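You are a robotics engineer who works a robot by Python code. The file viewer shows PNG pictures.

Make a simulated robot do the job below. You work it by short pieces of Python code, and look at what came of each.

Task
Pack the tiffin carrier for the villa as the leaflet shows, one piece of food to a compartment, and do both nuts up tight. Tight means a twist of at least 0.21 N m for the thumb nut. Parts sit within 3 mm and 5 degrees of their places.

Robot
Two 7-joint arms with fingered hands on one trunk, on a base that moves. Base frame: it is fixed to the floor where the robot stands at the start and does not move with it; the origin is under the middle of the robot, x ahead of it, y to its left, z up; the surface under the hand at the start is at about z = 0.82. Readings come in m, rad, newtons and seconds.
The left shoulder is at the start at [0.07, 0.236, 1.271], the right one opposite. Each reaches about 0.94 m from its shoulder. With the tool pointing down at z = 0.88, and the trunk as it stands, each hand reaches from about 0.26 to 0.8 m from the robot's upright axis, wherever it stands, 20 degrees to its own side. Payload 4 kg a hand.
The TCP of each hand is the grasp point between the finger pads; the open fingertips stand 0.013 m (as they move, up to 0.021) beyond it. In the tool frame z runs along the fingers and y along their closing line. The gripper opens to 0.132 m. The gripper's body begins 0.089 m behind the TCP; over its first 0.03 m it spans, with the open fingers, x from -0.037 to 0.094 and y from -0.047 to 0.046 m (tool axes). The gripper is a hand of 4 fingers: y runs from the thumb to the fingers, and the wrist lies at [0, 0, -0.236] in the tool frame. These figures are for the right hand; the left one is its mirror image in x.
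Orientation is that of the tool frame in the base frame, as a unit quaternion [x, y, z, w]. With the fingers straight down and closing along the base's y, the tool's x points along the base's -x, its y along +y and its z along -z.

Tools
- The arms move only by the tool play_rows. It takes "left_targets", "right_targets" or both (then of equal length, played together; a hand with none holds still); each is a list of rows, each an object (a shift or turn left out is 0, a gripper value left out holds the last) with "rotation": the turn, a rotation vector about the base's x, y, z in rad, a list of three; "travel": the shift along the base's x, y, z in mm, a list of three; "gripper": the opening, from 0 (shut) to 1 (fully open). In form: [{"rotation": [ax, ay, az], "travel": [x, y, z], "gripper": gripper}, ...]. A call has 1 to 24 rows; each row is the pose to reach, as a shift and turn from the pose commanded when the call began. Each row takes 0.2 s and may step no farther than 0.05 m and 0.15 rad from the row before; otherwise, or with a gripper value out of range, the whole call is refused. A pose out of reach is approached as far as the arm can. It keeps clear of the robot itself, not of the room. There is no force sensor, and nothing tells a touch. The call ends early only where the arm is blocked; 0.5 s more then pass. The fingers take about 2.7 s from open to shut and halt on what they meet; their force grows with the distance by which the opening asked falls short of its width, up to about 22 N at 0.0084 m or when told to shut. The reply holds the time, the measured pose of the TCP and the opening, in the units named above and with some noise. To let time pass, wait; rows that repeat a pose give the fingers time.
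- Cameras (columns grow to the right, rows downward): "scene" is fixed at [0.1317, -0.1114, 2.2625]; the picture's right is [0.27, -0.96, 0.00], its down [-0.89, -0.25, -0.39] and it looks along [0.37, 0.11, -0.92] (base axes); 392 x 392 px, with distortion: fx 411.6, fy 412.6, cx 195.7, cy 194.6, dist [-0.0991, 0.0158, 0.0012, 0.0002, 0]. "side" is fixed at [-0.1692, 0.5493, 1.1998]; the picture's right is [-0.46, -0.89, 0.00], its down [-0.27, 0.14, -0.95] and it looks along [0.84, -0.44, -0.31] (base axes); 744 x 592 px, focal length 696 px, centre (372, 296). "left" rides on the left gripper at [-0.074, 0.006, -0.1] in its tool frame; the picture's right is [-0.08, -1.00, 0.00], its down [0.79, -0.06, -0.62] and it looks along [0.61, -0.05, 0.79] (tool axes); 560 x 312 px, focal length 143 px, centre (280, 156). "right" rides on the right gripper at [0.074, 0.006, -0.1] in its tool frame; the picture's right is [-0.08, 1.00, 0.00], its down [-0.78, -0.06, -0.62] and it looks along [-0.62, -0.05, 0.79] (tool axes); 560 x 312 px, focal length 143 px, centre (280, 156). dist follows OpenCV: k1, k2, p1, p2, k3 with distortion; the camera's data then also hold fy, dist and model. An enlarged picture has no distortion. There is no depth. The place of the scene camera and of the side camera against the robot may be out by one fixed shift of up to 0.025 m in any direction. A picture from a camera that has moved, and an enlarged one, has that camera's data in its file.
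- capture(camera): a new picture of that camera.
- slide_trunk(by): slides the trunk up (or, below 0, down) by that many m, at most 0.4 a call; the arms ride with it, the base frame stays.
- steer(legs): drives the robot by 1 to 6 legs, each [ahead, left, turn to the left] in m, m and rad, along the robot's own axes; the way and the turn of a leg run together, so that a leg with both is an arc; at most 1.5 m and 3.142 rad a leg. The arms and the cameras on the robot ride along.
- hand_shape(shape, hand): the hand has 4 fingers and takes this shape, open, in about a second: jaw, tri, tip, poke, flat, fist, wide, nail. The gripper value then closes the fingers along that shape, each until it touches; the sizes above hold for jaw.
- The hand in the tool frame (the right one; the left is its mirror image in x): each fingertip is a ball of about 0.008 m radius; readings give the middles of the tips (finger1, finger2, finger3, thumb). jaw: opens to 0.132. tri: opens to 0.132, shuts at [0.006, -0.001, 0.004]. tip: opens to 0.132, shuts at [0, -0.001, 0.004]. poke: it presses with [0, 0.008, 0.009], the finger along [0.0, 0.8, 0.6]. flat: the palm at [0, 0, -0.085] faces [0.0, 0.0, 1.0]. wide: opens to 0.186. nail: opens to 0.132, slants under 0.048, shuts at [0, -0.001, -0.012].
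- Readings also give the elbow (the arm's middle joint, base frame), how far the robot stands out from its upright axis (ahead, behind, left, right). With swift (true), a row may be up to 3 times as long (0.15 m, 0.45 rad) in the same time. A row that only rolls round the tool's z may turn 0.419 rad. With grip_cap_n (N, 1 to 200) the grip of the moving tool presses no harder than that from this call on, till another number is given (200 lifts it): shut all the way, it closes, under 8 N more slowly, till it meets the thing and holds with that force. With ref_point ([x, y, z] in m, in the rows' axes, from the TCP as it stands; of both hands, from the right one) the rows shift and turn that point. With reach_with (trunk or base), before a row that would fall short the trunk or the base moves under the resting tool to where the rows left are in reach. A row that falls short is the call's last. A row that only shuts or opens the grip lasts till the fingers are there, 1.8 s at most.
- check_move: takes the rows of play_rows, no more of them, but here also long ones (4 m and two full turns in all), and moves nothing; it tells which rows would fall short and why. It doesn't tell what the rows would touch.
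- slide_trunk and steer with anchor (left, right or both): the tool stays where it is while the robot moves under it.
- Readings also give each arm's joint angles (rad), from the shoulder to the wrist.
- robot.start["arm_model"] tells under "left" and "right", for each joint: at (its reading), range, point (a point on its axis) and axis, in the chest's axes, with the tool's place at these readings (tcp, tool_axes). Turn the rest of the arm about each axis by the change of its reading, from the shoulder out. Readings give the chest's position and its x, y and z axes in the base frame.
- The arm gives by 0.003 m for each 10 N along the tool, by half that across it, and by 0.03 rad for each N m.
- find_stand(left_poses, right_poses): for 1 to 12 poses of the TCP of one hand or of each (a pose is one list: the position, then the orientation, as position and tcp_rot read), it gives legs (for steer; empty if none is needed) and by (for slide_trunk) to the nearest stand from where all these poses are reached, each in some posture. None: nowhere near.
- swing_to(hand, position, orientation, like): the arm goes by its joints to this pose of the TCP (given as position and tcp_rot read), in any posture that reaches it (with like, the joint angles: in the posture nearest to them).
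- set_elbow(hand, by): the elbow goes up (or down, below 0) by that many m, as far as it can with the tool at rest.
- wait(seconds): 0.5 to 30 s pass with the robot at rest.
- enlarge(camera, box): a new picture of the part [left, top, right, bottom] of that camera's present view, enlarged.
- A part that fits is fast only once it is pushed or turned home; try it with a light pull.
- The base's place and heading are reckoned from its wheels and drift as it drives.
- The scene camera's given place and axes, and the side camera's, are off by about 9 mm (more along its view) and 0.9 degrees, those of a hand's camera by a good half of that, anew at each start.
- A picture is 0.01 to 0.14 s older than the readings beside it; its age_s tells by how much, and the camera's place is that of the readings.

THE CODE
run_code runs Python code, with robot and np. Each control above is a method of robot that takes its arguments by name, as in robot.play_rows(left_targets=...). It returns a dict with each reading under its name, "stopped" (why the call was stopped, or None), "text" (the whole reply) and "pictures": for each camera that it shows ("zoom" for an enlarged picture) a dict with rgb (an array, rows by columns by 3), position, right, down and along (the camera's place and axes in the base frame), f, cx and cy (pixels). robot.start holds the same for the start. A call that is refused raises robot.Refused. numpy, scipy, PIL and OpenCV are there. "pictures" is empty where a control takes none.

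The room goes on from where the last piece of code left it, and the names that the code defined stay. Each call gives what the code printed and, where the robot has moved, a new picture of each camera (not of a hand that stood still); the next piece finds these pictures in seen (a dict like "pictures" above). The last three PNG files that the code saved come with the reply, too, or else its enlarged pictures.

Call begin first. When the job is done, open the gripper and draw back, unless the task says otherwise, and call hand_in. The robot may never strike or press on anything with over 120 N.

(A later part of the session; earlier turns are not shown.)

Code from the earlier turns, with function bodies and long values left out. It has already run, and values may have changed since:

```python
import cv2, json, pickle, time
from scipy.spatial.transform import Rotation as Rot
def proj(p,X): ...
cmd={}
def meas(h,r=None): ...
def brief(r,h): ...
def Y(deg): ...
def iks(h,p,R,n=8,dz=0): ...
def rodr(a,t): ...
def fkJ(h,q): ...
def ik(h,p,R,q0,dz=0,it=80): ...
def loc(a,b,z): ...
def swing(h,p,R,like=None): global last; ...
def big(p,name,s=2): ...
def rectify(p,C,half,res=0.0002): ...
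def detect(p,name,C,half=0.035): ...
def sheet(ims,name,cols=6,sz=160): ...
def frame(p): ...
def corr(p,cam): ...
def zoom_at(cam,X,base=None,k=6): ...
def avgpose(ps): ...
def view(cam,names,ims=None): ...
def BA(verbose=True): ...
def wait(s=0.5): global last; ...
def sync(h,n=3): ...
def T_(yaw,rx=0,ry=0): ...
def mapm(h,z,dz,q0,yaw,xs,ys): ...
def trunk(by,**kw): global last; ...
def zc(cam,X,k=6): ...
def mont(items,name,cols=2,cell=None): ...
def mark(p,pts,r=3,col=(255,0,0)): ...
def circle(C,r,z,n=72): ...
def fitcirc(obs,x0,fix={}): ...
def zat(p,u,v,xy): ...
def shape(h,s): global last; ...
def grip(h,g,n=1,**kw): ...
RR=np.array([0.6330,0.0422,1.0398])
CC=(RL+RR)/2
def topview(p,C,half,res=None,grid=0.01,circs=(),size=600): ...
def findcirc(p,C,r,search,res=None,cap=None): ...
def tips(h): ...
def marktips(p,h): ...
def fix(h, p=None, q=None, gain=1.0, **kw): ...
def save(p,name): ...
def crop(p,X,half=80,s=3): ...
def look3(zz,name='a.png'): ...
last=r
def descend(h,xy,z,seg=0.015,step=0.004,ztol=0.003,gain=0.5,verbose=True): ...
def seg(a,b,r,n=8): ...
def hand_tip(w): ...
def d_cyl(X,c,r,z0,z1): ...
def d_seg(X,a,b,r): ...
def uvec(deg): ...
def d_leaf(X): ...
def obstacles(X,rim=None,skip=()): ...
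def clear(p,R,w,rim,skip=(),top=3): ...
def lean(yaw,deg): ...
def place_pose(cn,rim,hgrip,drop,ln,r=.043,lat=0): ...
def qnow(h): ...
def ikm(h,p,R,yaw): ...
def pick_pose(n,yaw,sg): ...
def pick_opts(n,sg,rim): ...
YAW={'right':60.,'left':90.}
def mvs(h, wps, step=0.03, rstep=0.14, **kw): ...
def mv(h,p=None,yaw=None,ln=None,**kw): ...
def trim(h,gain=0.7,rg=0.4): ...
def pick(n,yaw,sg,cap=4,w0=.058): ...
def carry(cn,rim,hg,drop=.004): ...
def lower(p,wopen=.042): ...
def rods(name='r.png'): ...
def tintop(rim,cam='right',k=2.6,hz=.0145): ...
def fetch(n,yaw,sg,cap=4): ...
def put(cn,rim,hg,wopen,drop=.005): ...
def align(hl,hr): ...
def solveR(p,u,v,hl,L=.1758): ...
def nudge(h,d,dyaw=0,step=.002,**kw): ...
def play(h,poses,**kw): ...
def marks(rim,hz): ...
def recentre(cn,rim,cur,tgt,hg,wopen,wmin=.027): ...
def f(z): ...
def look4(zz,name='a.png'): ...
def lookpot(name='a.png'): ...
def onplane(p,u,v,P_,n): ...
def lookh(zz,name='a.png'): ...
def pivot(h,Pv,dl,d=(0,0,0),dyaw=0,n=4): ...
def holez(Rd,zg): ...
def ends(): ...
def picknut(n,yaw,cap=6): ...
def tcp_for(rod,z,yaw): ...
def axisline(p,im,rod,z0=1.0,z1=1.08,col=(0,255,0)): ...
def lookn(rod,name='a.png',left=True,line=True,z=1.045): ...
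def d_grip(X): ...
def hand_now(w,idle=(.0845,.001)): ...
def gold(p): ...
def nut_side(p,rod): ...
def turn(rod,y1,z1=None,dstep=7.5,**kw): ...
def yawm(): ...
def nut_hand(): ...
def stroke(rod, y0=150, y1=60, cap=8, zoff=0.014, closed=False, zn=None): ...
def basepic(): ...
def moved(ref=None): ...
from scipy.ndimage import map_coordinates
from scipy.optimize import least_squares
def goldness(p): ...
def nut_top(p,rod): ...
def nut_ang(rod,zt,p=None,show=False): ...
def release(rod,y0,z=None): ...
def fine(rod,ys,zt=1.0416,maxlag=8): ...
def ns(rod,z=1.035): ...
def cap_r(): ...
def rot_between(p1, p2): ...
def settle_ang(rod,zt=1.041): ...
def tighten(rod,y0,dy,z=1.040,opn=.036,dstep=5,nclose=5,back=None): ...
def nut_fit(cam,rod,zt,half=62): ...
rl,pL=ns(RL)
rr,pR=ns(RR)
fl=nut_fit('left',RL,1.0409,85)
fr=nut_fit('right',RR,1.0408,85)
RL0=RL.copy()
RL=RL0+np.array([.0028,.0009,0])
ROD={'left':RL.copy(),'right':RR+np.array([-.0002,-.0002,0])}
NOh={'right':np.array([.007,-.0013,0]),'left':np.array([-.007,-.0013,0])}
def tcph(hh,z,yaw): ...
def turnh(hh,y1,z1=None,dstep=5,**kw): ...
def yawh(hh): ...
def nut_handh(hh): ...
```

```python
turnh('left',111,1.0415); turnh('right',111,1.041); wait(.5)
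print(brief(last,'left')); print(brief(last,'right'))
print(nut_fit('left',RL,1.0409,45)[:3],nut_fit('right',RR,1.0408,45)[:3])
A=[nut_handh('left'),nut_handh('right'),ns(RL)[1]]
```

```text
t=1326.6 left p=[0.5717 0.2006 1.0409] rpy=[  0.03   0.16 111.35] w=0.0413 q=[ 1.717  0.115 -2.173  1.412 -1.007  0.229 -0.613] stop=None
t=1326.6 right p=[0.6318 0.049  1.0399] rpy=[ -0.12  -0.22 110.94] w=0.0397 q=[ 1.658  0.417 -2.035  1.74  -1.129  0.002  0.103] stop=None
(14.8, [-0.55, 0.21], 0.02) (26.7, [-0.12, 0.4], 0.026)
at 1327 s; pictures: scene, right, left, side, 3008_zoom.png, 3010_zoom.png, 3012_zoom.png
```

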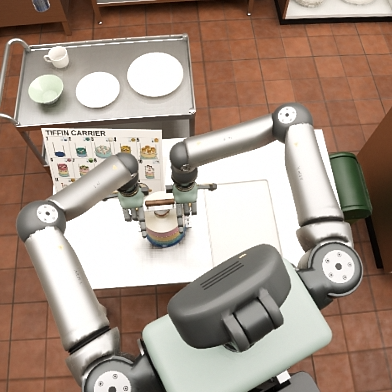

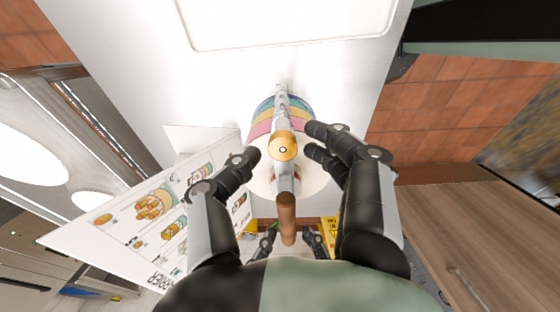

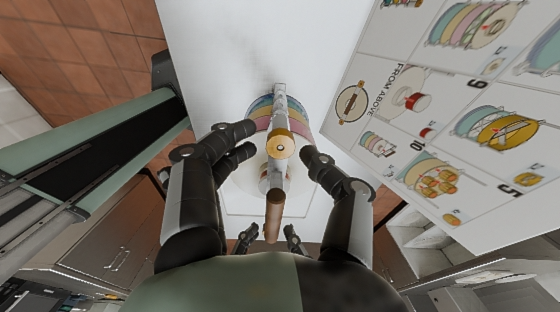

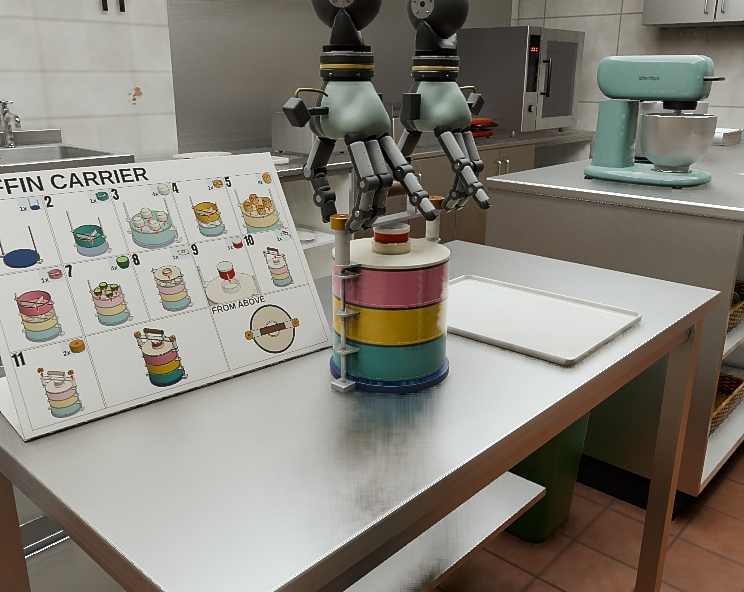

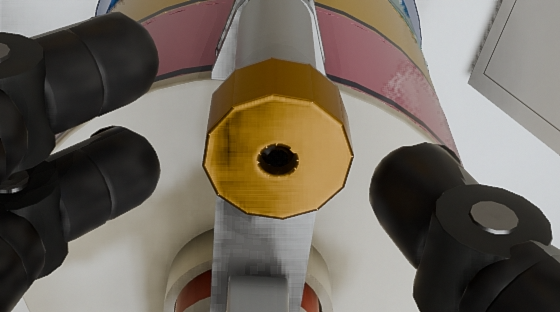

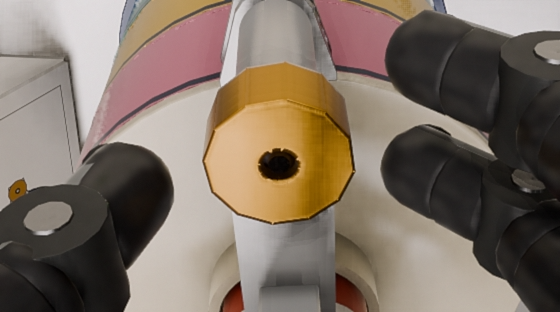

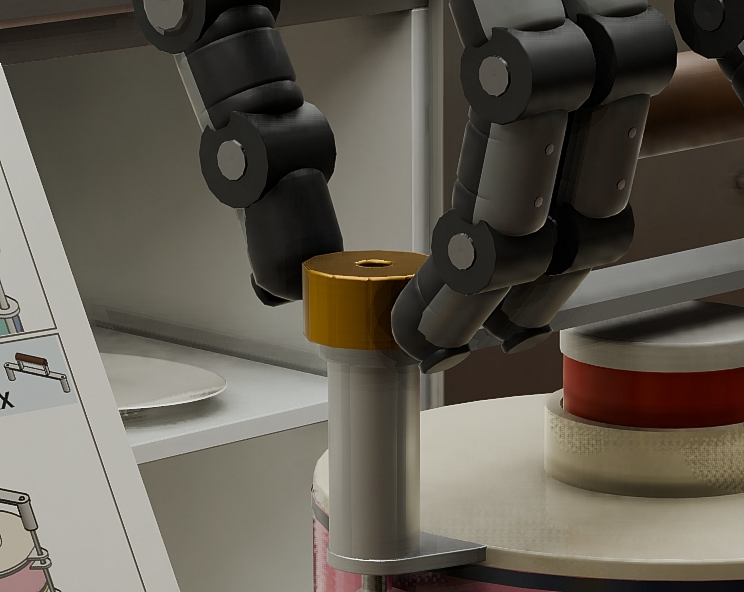

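```python
mont(A,'f.png',3)
```

```text
at 1327 s; pictures: f.png
```

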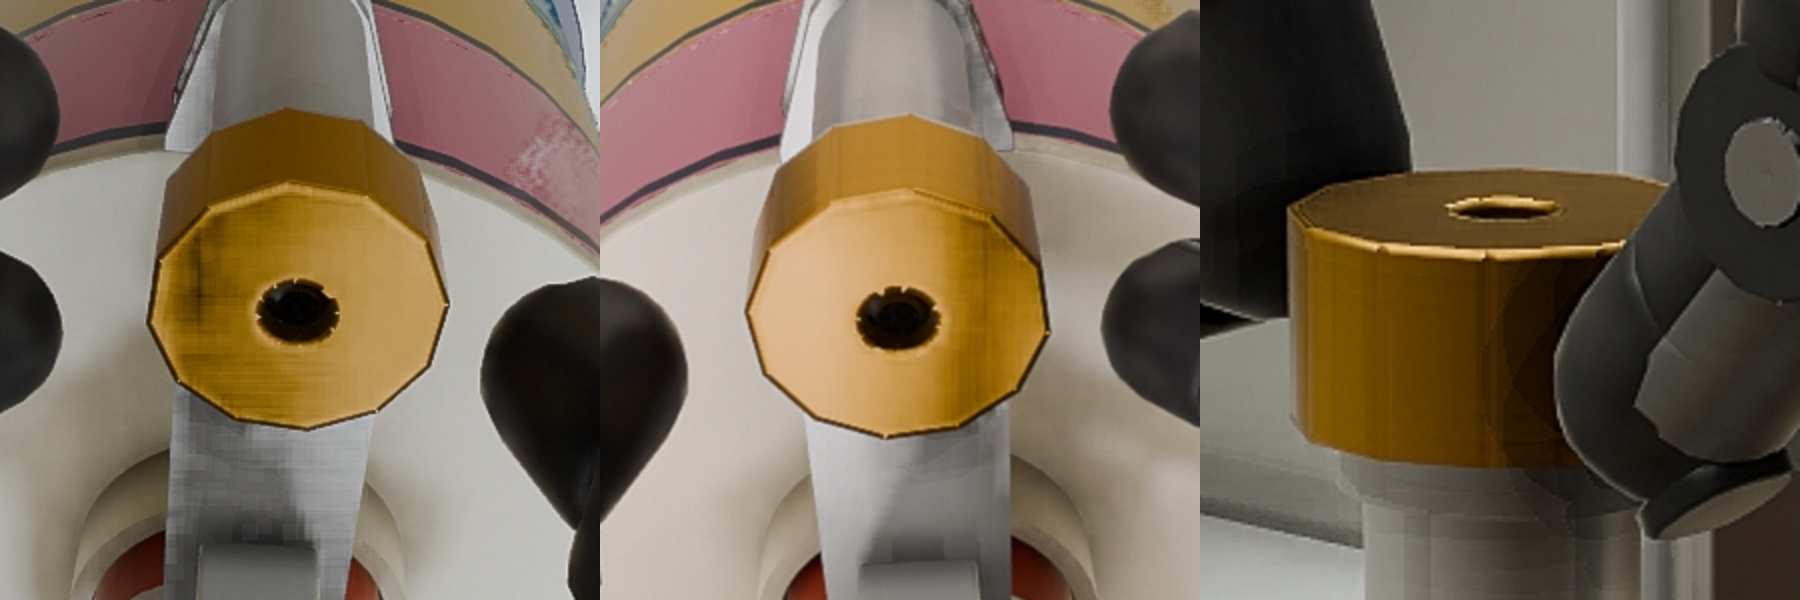

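```python
ROD['left']=ROD['left']+np.r_[.0018*uvec(21)[:2],0]
turnh('left',111,1.0412); wait(.5)
REF=basepic()
grip('right',0,3,grip_cap_n=8); wait(.5); print(last['right_grip_width'],last['right_fingertips'],moved())
grip('left',0,3,grip_cap_n=8); wait(.5); print(last['left_grip_width'],last['left_fingertips'],moved())
print(nut_fit('left',RL,1.0409,40)[:3],nut_fit('right',RR,1.0408,40)[:3])
A=[nut_handh('left'),nut_handh('right'),ns(RL)[1]]; wait(.5)
mont(A,'g.png',3)
```

```text
0.0179 [[0.0231, 0.0118, 0.0049], [-0.0002, 0.0188, 0.0051], [-0.0231, 0.0862, -0.0009], [-0.0002, -0.0191, 0.0031]] [(0, 0, 1.0), (0, 0, 1.0)]
0.0191 [[-0.0236, 0.0133, 0.0053], [-0.0002, 0.0181, 0.0047], [0.0229, 0.0848, 0.0006], [-0.0007, -0.02, 0.003]] [(0, 0, 1.0), (0, 0, 1.0)]
(15.0, [-0.77, 0.65], 0.013) (26.7, [-0.08, 0.38], 0.023)
numpy/_core/fromnumeric.py:3860: RuntimeWarning: Mean of empty slice.
  return _methods._mean(a, axis=axis, dtype=dtype,
numpy/_core/_methods.py:144: RuntimeWarning: invalid value encountered in scalar divide
  ret = ret.dtype.type(ret / rcount)
at 1333 s; pictures: scene, right, left, side, g.png
```

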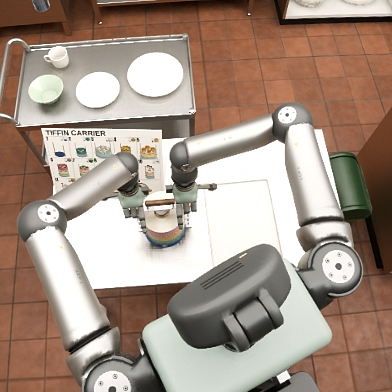

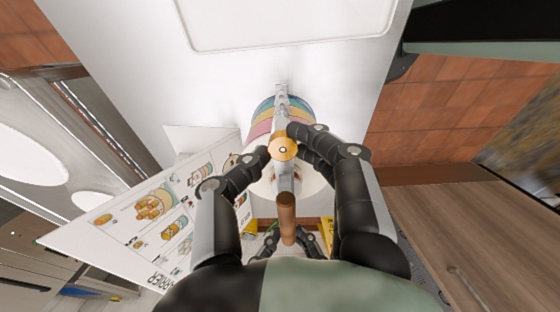

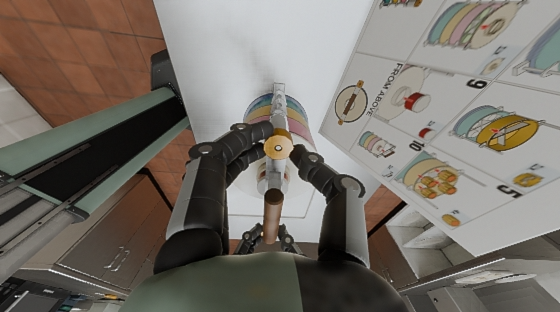

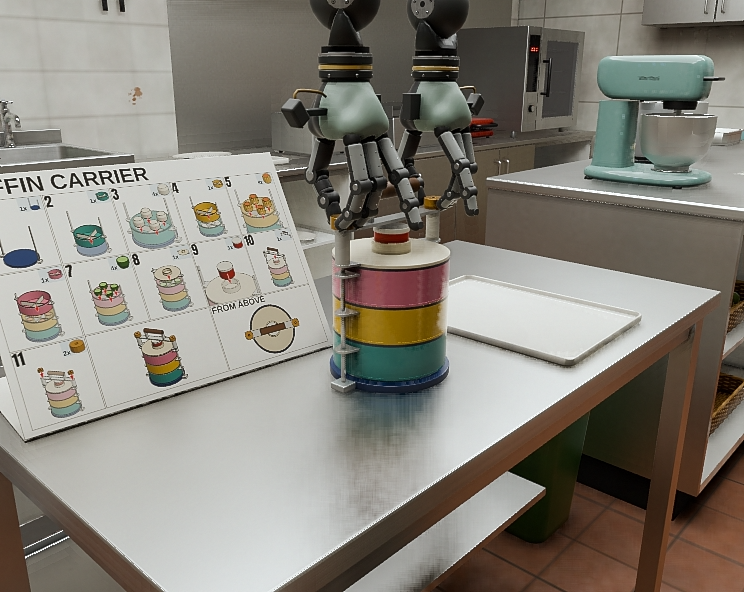

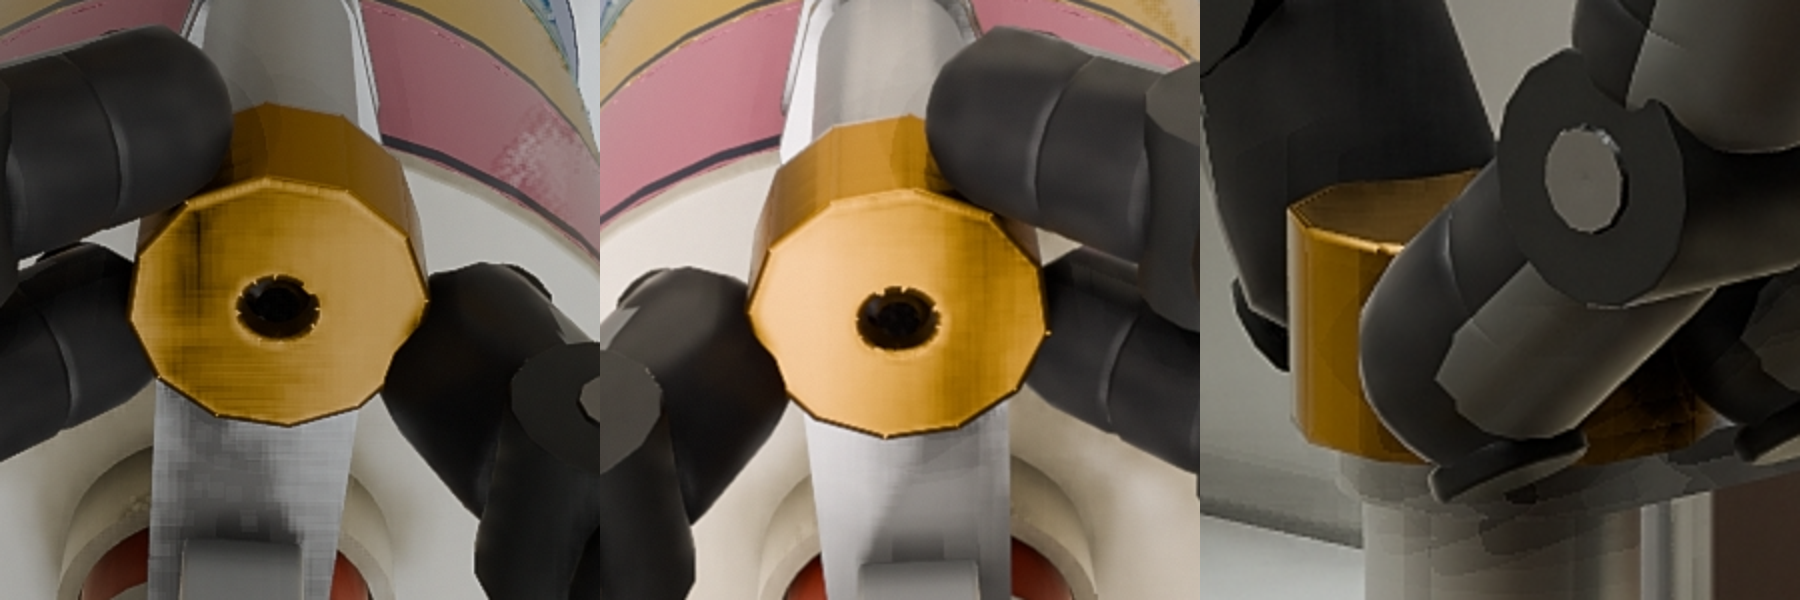

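```python
def rot_between(p1,p2,hh='right'):
    g=lambda p: cv2.resize(cv2.cvtColor(np.asarray(p['rgb']).astype('uint8'),cv2.COLOR_RGB2GRAY),None,fx=2,fy=2,interpolation=cv2.INTER_CUBIC)
    A,B=g(p1),g(p2); M=np.full(A.shape,255,'uint8'); M[200:,340:900]=0; M[480:,260:920]=0; M[140:,460:740]=0
    if hh=='left': M=M[:,::-1].copy()
    P=cv2.goodFeaturesToTrack(A,400,.01,8,mask=M); Q,st,er=cv2.calcOpticalFlowPyrLK(A,B,P,None,winSize=(25,25),maxLevel=2,criteria=(3,50,.001))
    k=st.ravel()==1; P=(P[k,0]+.5)/2; Q=(Q[k,0]+.5)/2
    Bx=np.array([p1['right'],p1['down'],p1['along']],float)
    def dirs(U):
        d=np.c_[(U[:,0]-p1['cx'])/p1['f'],(U[:,1]-p1['cy'])/p1['f'],np.ones(len(U))]@Bx; return d/np.linalg.norm(d,axis=1)[:,None]
    a,b=dirs(P),dirs(Q)
    s=least_squares(lambda x:(Rot.from_rotvec(x).apply(b)-a).ravel(),[0,0,0],loss='cauchy',f_scale=.0007)
    return np.round(np.degrees(s.x),3).tolist(),round(float(np.median(np.abs(s.fun))*143),3)
def caph(hh): return robot.capture(camera=hh)['pictures'][hh]
TOT={'left':0.,'right':0.}
def tight2(hh,y0,dy,z=1.041,opn=.038,cap=200):
    rod=RL if hh=='left' else RR
    if last[hh+'_grip_width']<.03: grip(hh,opn/.132,1)
    turnh(hh,y0,z,dstep=8); wait(.5); a0=nut_fit(hh,rod,1.0408,40)[0]
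    grip(hh,0,4,grip_cap_n=cap); wait(1.0); ft=last[hh+'_fingertips']
    tot=0; ap=a0; y=y0; n=int(np.ceil(dy/10)); tr=[]
    for i in range(n):
        y-=dy/n; turnh(hh,y); wait(.5); f_=nut_fit(hh,rod,1.0408,40); a=f_[0]; d=(ap-a+10)%30-10; tot+=d; ap=a; tr.append((round(float(d),1),round(float(yawh(hh)-y),2)))
        m_=moved()
        if max(abs(m_[0][0]),abs(m_[1][0]),abs(m_[0][1]),abs(m_[1][1]))>10: print('carrier moved',m_); break
    p1=caph(hh); j1=last[hh+'_joint angles'][6]; pic=nut_handh(hh); ft2=last[hh+'_fingertips']
    grip(hh,opn/.132,1); wait(.5); p2=caph(hh); j2=last[hh+'_joint angles'][6]; f_=nut_fit(hh,rod,1.0408,45); a1=f_[0]
    rb=rot_between(p1,p2,hh); tq=-np.radians(rb[0][2])/.03; tot+=(ap-a1+15)%30-15; TOT[hh]+=tot
    print(hh,'tips',ft2,'\n steps',tr,'\n nut turned',round(float(tot),1),'of',dy,'total',round(TOT[hh],1),'spring-back',rb,'j7',round(j2-j1,3),'=> %.3f Nm'%tq,f_[:3],m_)
    return tq,pic
tq,pic=tight2('left',135,50)
mont([pic,zc('side',np.r_[CC[:2],1.05],4)],'h.png',2)
```

```text
left tips [[-0.0223, 0.0064, 0.0039], [-0.0001, 0.0159, 0.0043], [0.0233, 0.0786, 0.0042], [0.0004, -0.015, 0.0037]] 
 steps [(16.0, 0.33), (9.5, 0.58), (9.8, 0.6), (10.0, 0.51), (8.5, 0.54)] 
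 nut turned 53.5 of 50 total 53.5 spring-back ([-0.067, -0.131, -0.277], 0.04) j7 -0.005 => 0.161 Nm (21.0, [-0.64, 0.74], 0.022) [(0, 0, 0.99), (0, 0, 1.0)]
at 1348 s; pictures: scene, right, left, side, h.png
```

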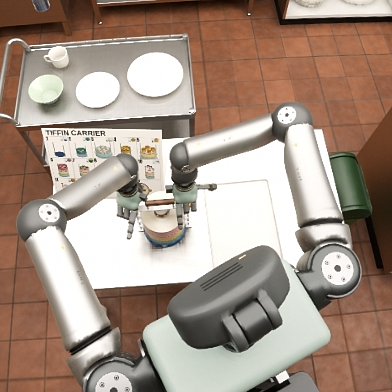

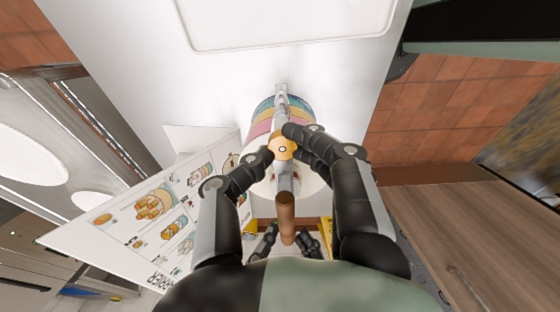

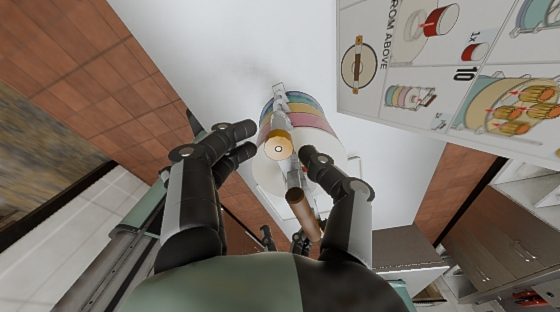

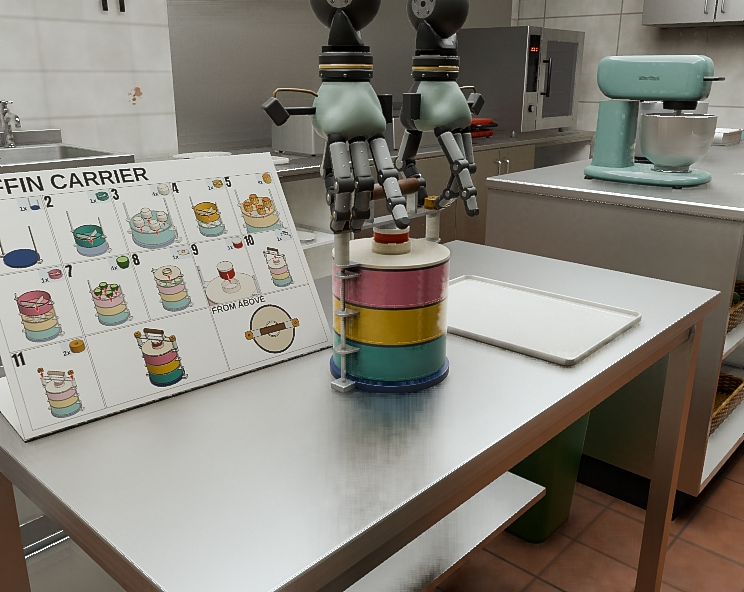

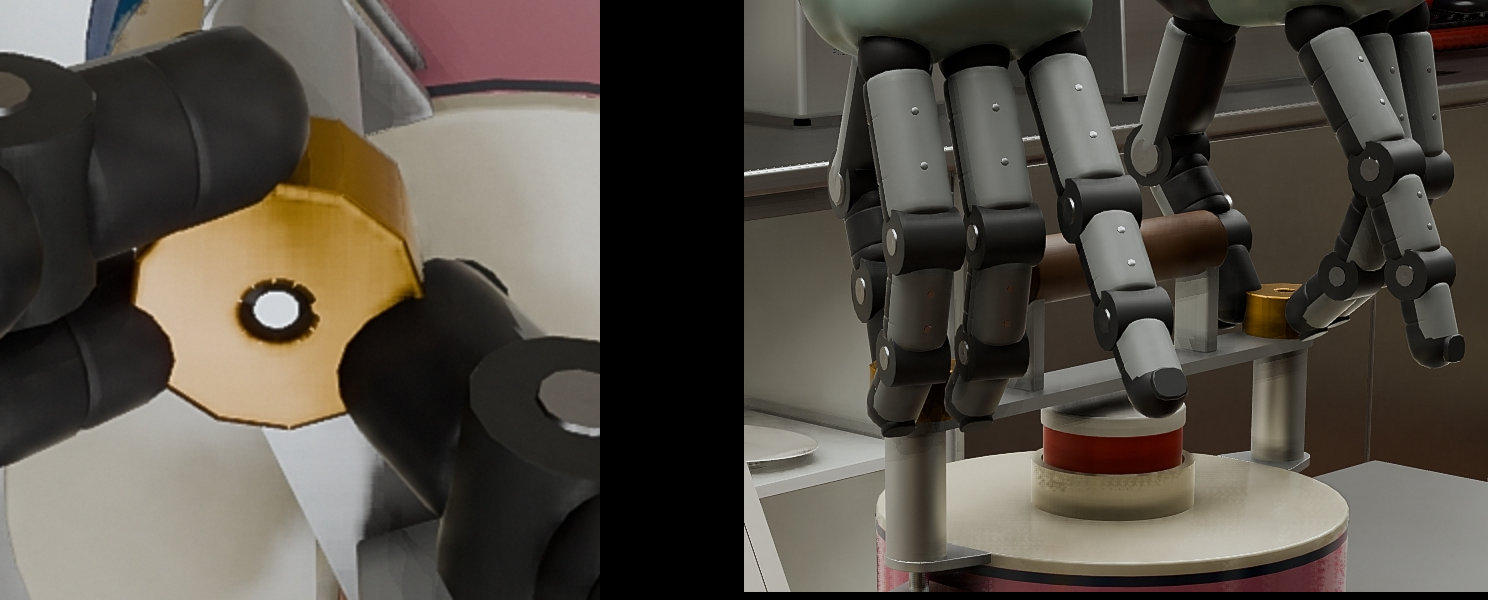

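```python
print(last['right_fingertips'],brief(last,'right'))
for k in range(2):
    tq,pic=tight2('left',135,50,z=1.0405)
    if tq>.36: break
mont([pic,zc('side',np.r_[CC[:2],1.05],4)],'h.png',2)
```

```text
[[0.0229, 0.0077, 0.0044], [-0.0001, 0.0146, 0.0047], [-0.0219, 0.0805, 0.003], [0.0004, -0.0148, 0.0031]] t=1347.7 right p=[0.6306 0.0493 1.0405] rpy=[ -0.12  -0.22 110.78] w=0.0125 q=[ 1.693  0.412 -2.059  1.758 -1.115  0.026  0.122] stop=None
left tips [[-0.0227, 0.0055, 0.0051], [0.0002, 0.0149, 0.0041], [0.0235, 0.0888, -0.0015], [0.0002, -0.0161, 0.0017]] 
 steps [(7.5, 0.59), (10.1, 0.58), (8.5, 0.69), (8.8, 0.51), (9.1, 0.63)] 
 nut turned 43.6 of 50 total 97.1 spring-back ([0.086, -0.177, -0.476], 0.058) j7 -0.007 => 0.277 Nm (6.2, [-0.35, 0.33], 0.023) [(0, 0, 0.99), (0, 0, 1.0)]
left tips [[-0.0228, -0.0085, -0.0009], [-0.0009, 0.0166, 0.0062], [0.0224, 0.077, 0.0045], [-0.0001, -0.0109, 0.0013]] 
 steps [(19.7, 0.23), (3.9, 0.73), (8.8, 0.69), (10.2, 0.84), (7.3, 0.87)] 
 nut turned 49.2 of 50 total 146.3 spring-back ([0.631, 0.344, -0.314], 0.117) j7 -0.012 => 0.183 Nm (16.8, [-5.41, -0.64], 0.032) [(3, 1, 0.99), (3, 1, 1.0)]
at 1376 s; pictures: scene, side, h.png
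```

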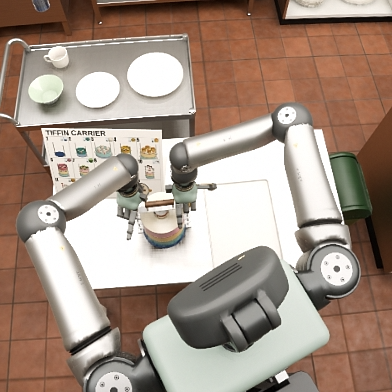

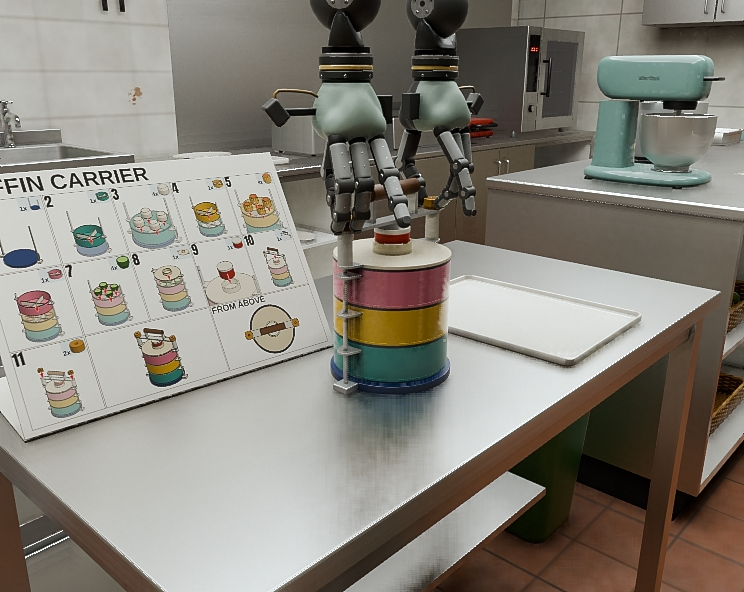

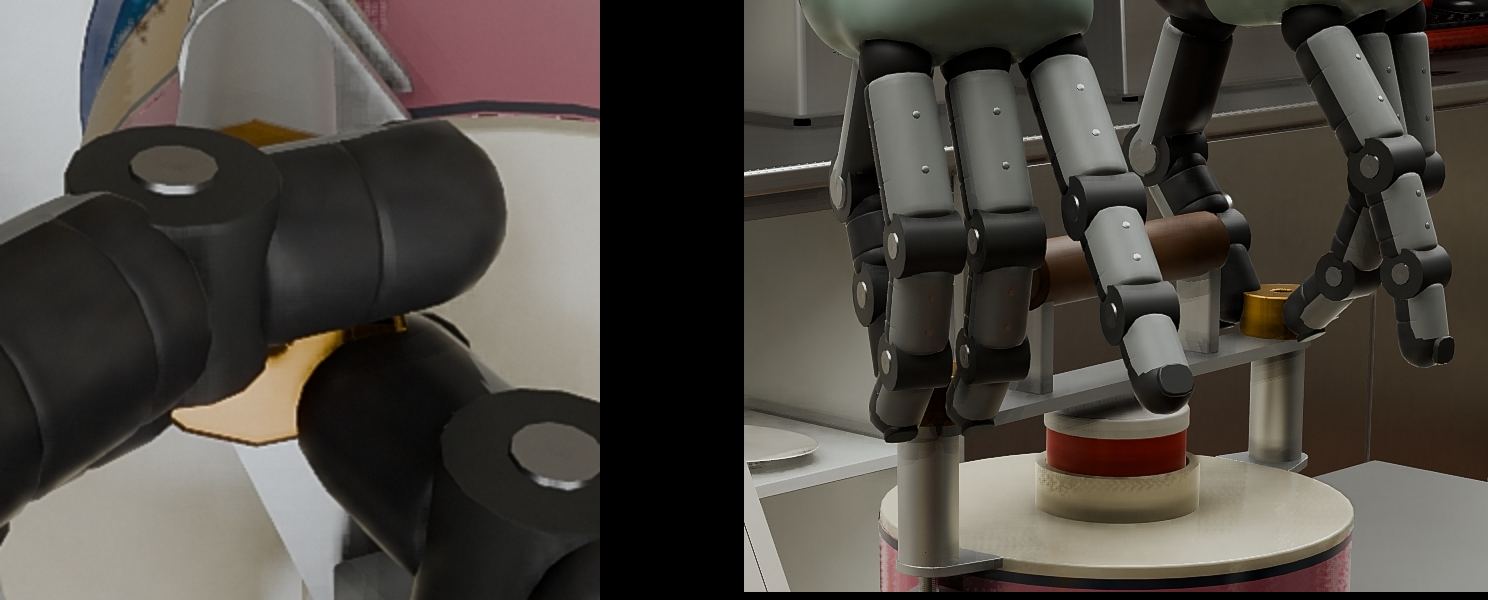

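```python
print(brief(last,'left'),last['left_fingertips']); print(brief(last,'right'),last['right_fingertips'])
b0=basepic()
grip('right',.040/.132,2); wait(1.0); print(moved())
b1=basepic()
print(nut_fit('left',RL,1.0408,45)[:3],nut_fit('right',RR,1.0408,45)[:3])
A=[b0,b1,nut_handh('left'),nut_handh('right')]; wait(.5)
mont(A,'i.png',2)
```

```text
t=1376.3 left p=[0.5706 0.2013 1.0401] rpy=[ 0.15  0.33 85.22] w=0.0388 q=[ 1.761  0.11  -2.204  1.44  -0.981  0.264 -1.04 ] stop=None [[-0.0231, 0.0269, 0.0044], [0.0, 0.0272, 0.0042], [0.023, 0.1028, -0.0118], [-0.0005, -0.0279, 0.0034]]
t=1376.3 right p=[0.6304 0.0498 1.0396] rpy=[ -0.22  -0.29 110.94] w=0.0103 q=[ 1.702  0.414 -2.054  1.761 -1.121  0.031  0.124] stop=None [[0.0233, 0.0043, 0.0049], [0.0, 0.0164, 0.0048], [-0.0235, 0.0771, 0.0036], [-0.0006, -0.0141, 0.0026]]
[(9, 6, 0.97), (4, 3, 1.0)]
(17.1, [-5.4, -0.62], 0.026) (19.6, [-1.96, 1.8], 0.032)
at 1380 s; pictures: scene, right, side, i.png
```

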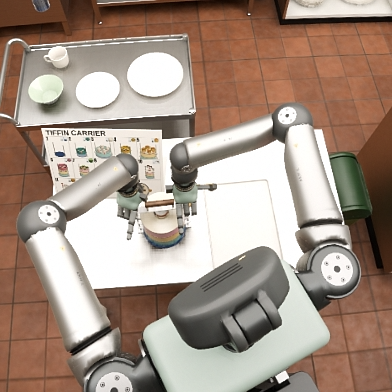

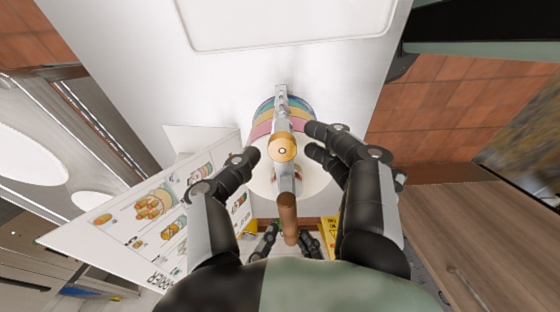

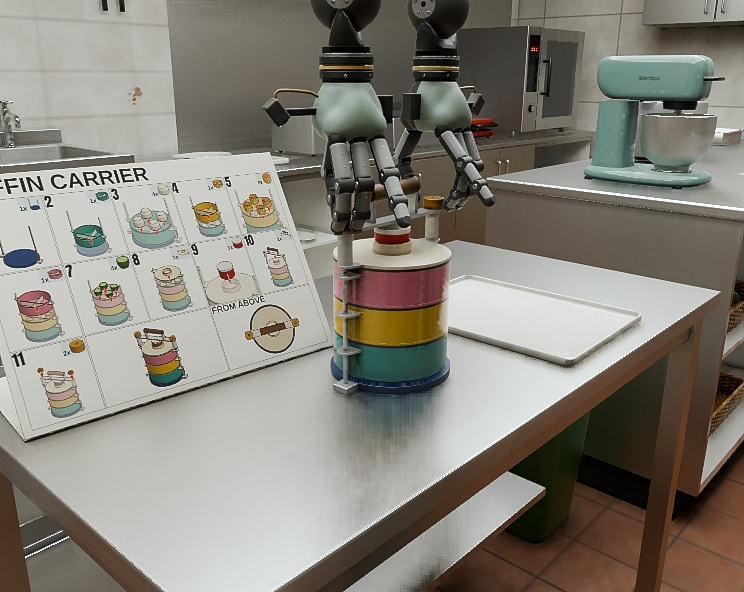

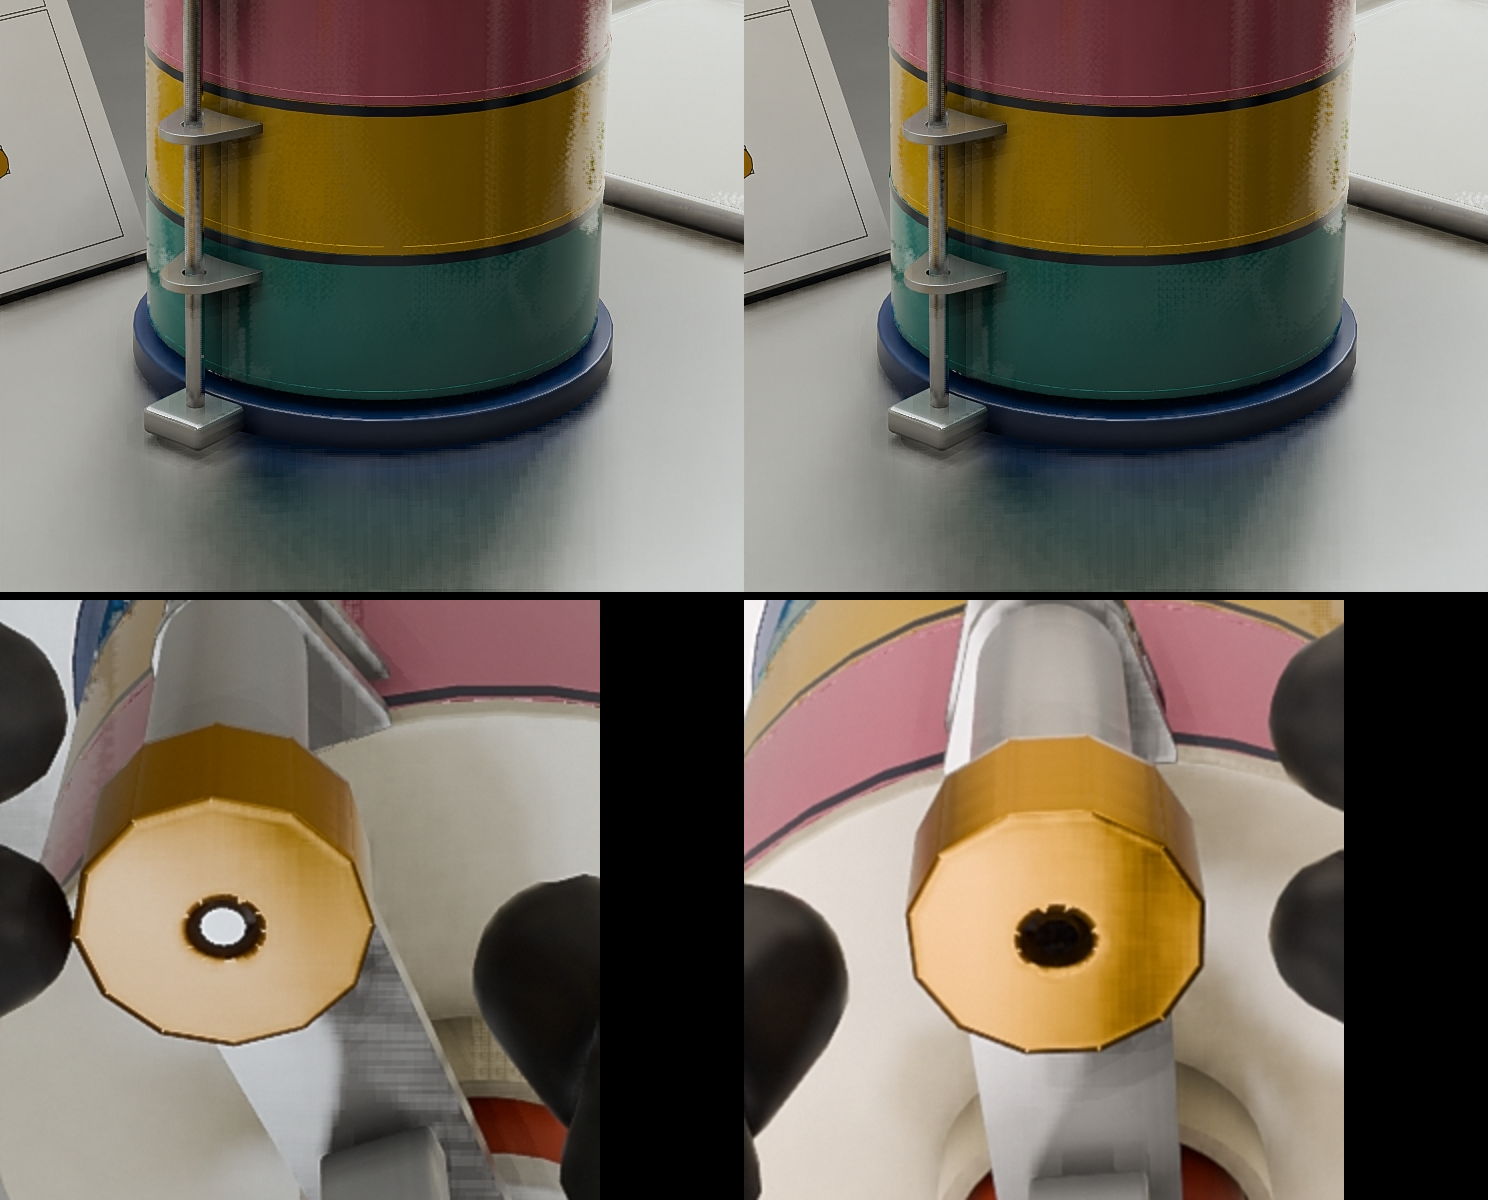

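```python
def camrel(hh,rod):
    a,c,res,p=nut_fit(hh,rod,1.0408,45)
    X=np.r_[rod[:2]+np.array(c)/1000,1.0408]; d=X-np.array(p['position'])
    B=np.array([p['right'],p['down'],p['along']],float); return a,B@d/np.linalg.norm(d),p
for hh,rod in (('left',RL+[-.005,-.001,0]),('right',RR+[-.001,.001,0])):
    a,d,p=camrel(hh,rod); P,Q=meas(hh)
    print(hh,a,d,'cam in tool',np.round(Q.inv().apply(np.array(p['position'])-P)*1000,2),np.round(Q.inv().apply(np.array([p['right'],p['down'],p['along']])),4))
```

```text
left 17.4 [-0.0499 -0.0441  0.9977] cam in tool [ -80.87    4.11 -106.14] [[-0.0762 -0.9971 -0.0062]
 [ 0.7847 -0.0562 -0.6172]
 [ 0.6151 -0.0518  0.7866]]
right 19.8 [ 0.0156 -0.0341  0.9992] cam in tool [  81.15    4.95 -105.58] [[-0.081   0.9967  0.0009]
 [-0.7865 -0.0633 -0.6143]
 [-0.6122 -0.0504  0.789 ]]
at 1380 s; pictures: 3196_zoom.png, 3198_zoom.png
```

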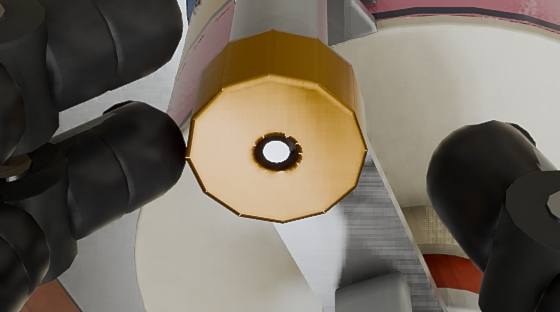

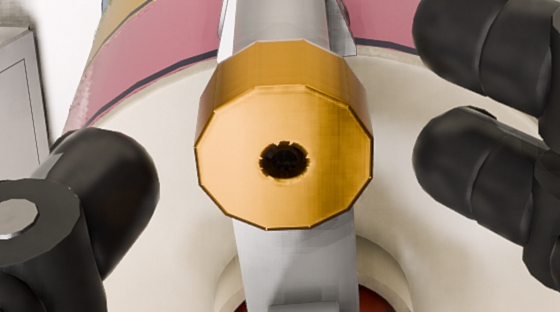

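```python
CT={'left':(np.array([-80.9,3.4,-106.1])/1000,np.array([[-.0762,-.9971,-.0062],[.7847,-.0562,-.6172],[.6151,-.0518,.7866]])),
    'right':(np.array([81.2,2.75,-105.6])/1000,np.array([[-.081,.9967,.0009],[-.7865,-.0633,-.6143],[-.6122,-.0504,.789]]))}
RL=RL+np.array([-.005,-.001,0]); RR=RR+np.array([-.001,.0013,0])
def nut_tool(hh):
    a,d,p=camrel(hh,RL if hh=='left' else RR); c,B=CT[hh]; dt=B.T@d
    t=(cmd[hh][0][2]-.0005-1.0408-c[2])/dt[2]; return c+t*dt,a
def centre(hh,n=2,gain=.9):
    for i in range(n):
        X,a=nut_tool(hh); e=X-NOh[hh]; e[2]=0; print(hh,'nut in tool',np.round(X*1000,1),'angle',a)
        if np.linalg.norm(e)<.0006: break
        ROD[hh]=ROD[hh]+gain*Y(YAW[hh]).apply(e); turnh(hh,YAW[hh]); wait(.5)
    return a
grip('left',.042/.132,1)
ROD['left']=ROD['left']+np.array([-.004,-.001,0]); turnh('left',85,1.0412); turnh('left',125,dstep=8); wait(.5); centre('left',3)
NOh['right']=np.array([0,-.0013,0]); turnh('right',111,1.041); wait(.5); centre('right',3)
REF=basepic()
grip('right',.023/.132,3); wait(.5); print(last['right_grip_width'],last['right_fingertips'],moved())
A=[nut_handh('left'),nut_handh('right')]; wait(.5)
mont(A,'j.png',2)
```

```text
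left nut in tool [-7.7 -0.6 -0.1] angle 17.6
left nut in tool [-7.5 -1.  -0.1] angle 17.1
left nut in tool [-7.3 -1.4 -0.1] angle 17.3
right nut in tool [-1.7 -0.9 -0.3] angle 20.0
right nut in tool [-0.5 -1.4 -0.3] angle 19.7
0.0246 [[0.0223, 0.0174, 0.0048], [0.0, 0.0207, 0.0051], [-0.0227, 0.0834, 0.0016], [0.0001, -0.0208, 0.0035]] [(0, 0, 1.0), (0, 0, 1.0)]
at 1389 s; pictures: scene, right, left, side, j.png
```

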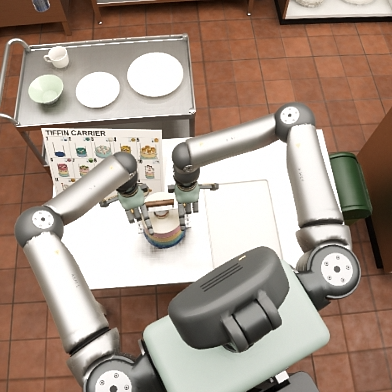

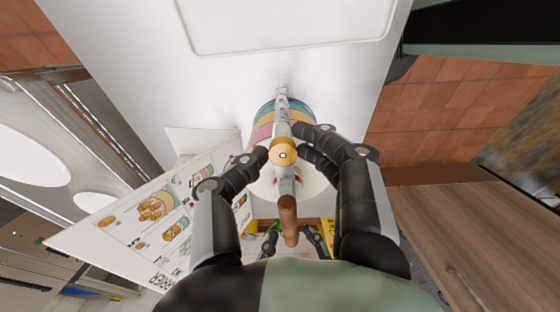

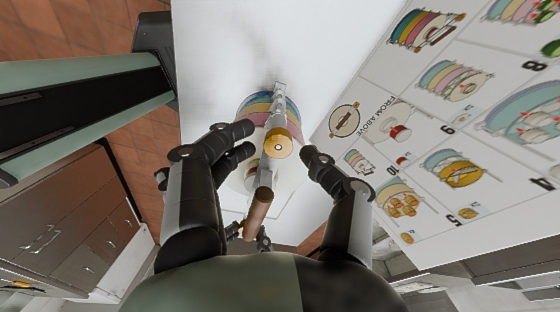

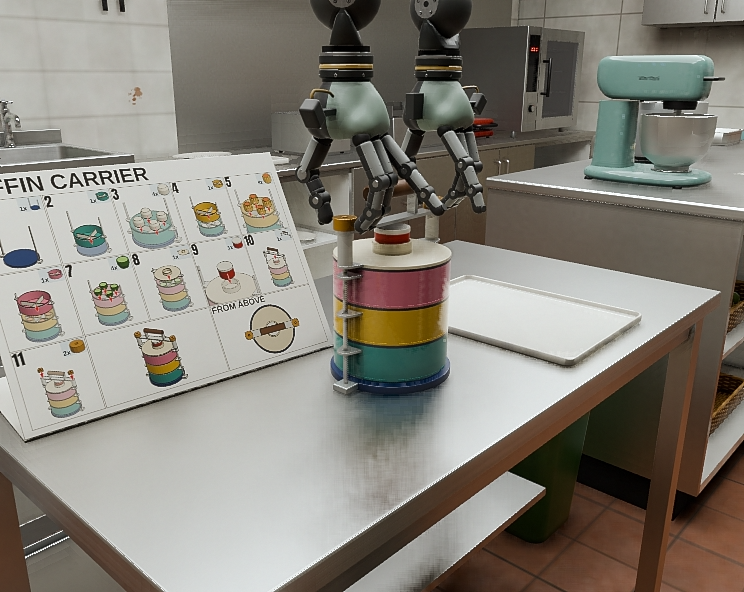

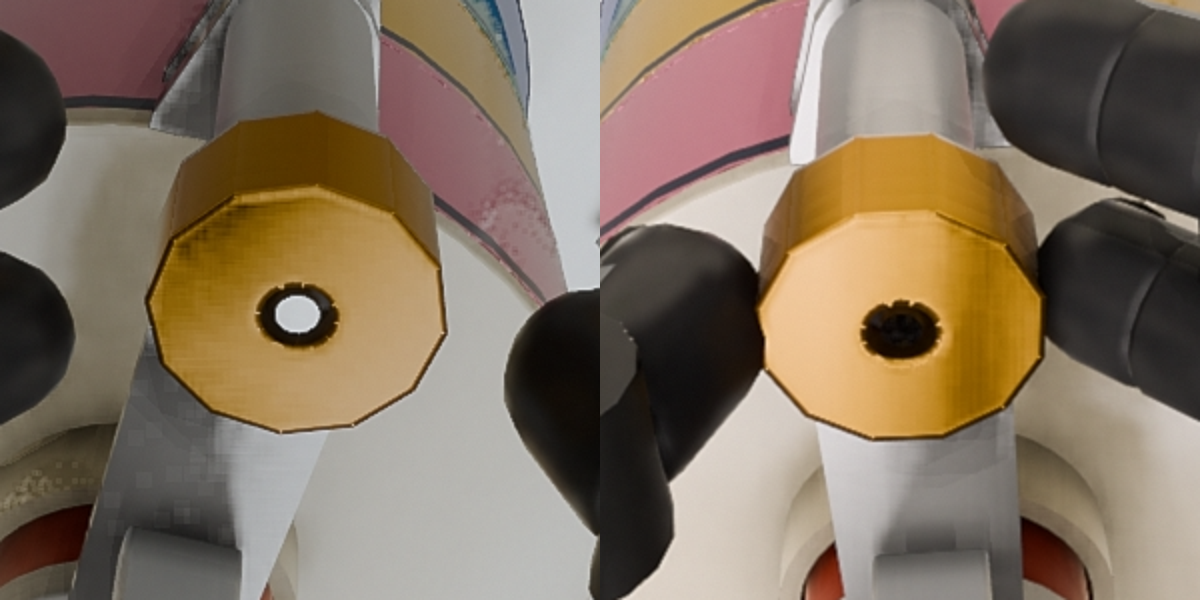

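```python
NOh['left']=np.array([-.008,-.0013,0])
tq,pic=tight2('left',125,30,z=1.0412,cap=17)
print(nut_fit('right',RR,1.0408,45)[:3],last['right_fingertips'])
A=[pic,nut_handh('right')]; wait(.5); mont(A,'k.png',2)
```

```text
left tips [[-0.0232, 0.0138, 0.0043], [-0.0004, 0.0128, 0.0041], [0.0227, 0.0777, 0.0038], [0.0009, -0.0167, 0.0034]] 
 steps [(0.2, 0.32), (0.0, 0.37), (2.5, 0.59)] 
 nut turned 1.1 of 30 total 147.4 spring-back ([0.617, -0.146, 0.119], 0.127) j7 -0.007 => -0.069 Nm (16.1, [-0.89, 2.55], 0.024) [(-8, 0, 0.94), (1, 3, 0.99)]
(18.6, [-2.9, 0.91], 0.014) [[0.0231, 0.0187, 0.0047], [0.0005, 0.0205, 0.0049], [-0.0236, 0.102, -0.0115], [-0.0005, -0.0207, 0.0038]]
at 1400 s; pictures: scene, left, side, k.png
```

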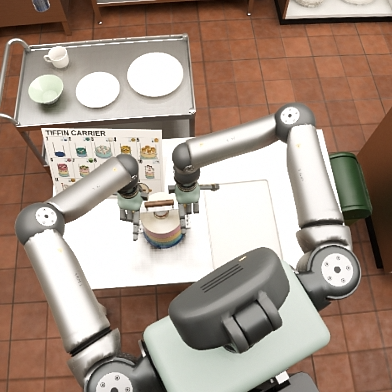

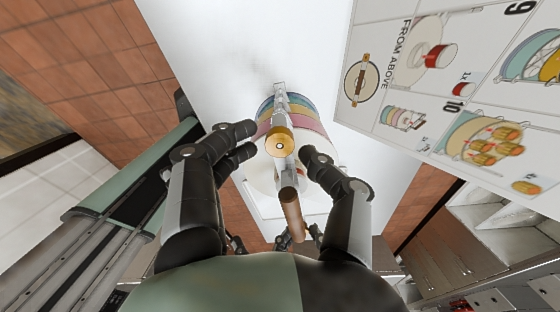

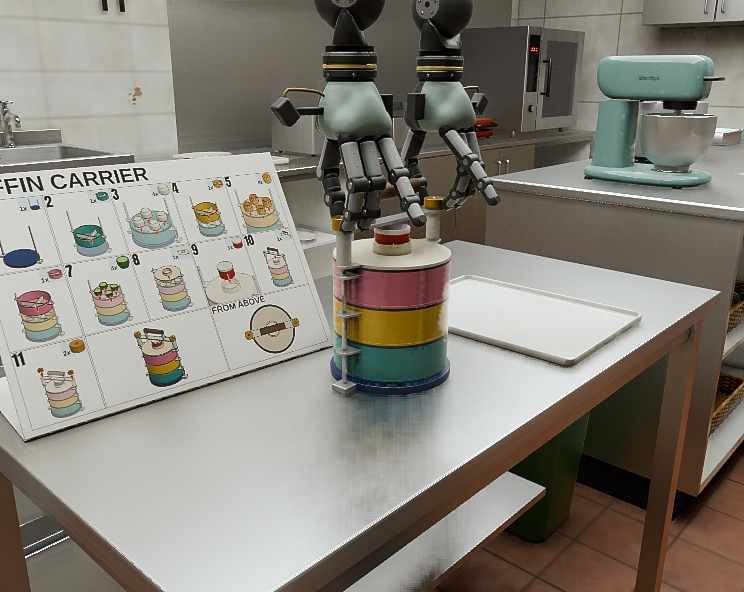

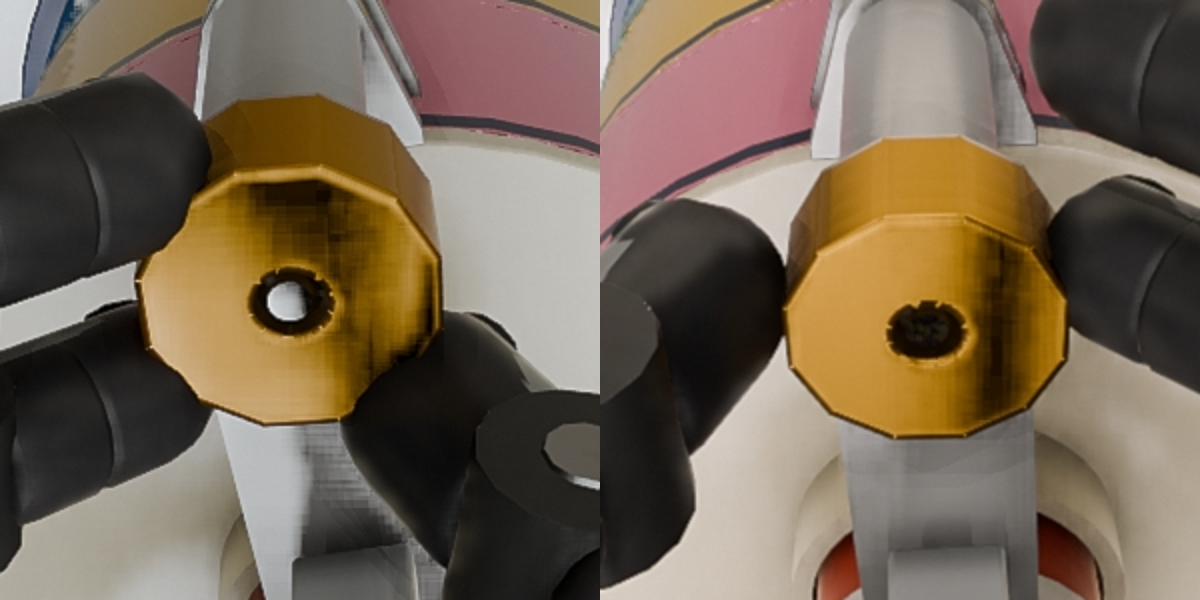

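```python
grip('right',.042/.132,2); wait(.5); print(moved())
turnh('right',111,1.07); shape('right','jaw'); grip('right',.042/.132,2); wait(.5); print(last['right_fingertips'])
RL=RL+np.array([-.0005,.0015,0])
grip('left',.042/.132,1)
NOh['left']=np.array([0,-.0013,0]); turnh('left',111,1.0412); wait(.5); centre('left',3)
NOh['right']=np.array([-.0075,-.0013,0]); turnh('right',135,1.07,dstep=8); turnh('right',135,1.0412); wait(.5); centre('right',3)
print(nut_fit('left',RL,1.0408,45)[:3],nut_fit('right',RR,1.0408,45)[:3])
A=[nut_handh('left'),nut_handh('right'),zc('side',np.r_[CC[:2],1.05],4),basepic()]; wait(.5); mont(A,'l.png',2)
```

```text
[(-4, 0, 0.96), (0, 1, 1.0)]
[[0.0228, 0.0286, 0.0051], [0.0004, 0.0289, 0.0042], [-0.0229, 0.0293, 0.0047], [0.0, -0.0313, 0.003]]
left nut in tool [-1.1 -2.2 -0.1] angle 16.0
left nut in tool [-0.4 -1.5 -0.1] angle 16.1
right nut in tool [-11.5  -0.9  -0.1] angle 18.6
right nut in tool [-7.7 -1.1 -0.1] angle 18.0
(16.2, [-0.02, 1.44], 0.024) (18.0, [-3.52, 1.13], 0.045)
at 1415 s; pictures: scene, right, left, side, l.png
```

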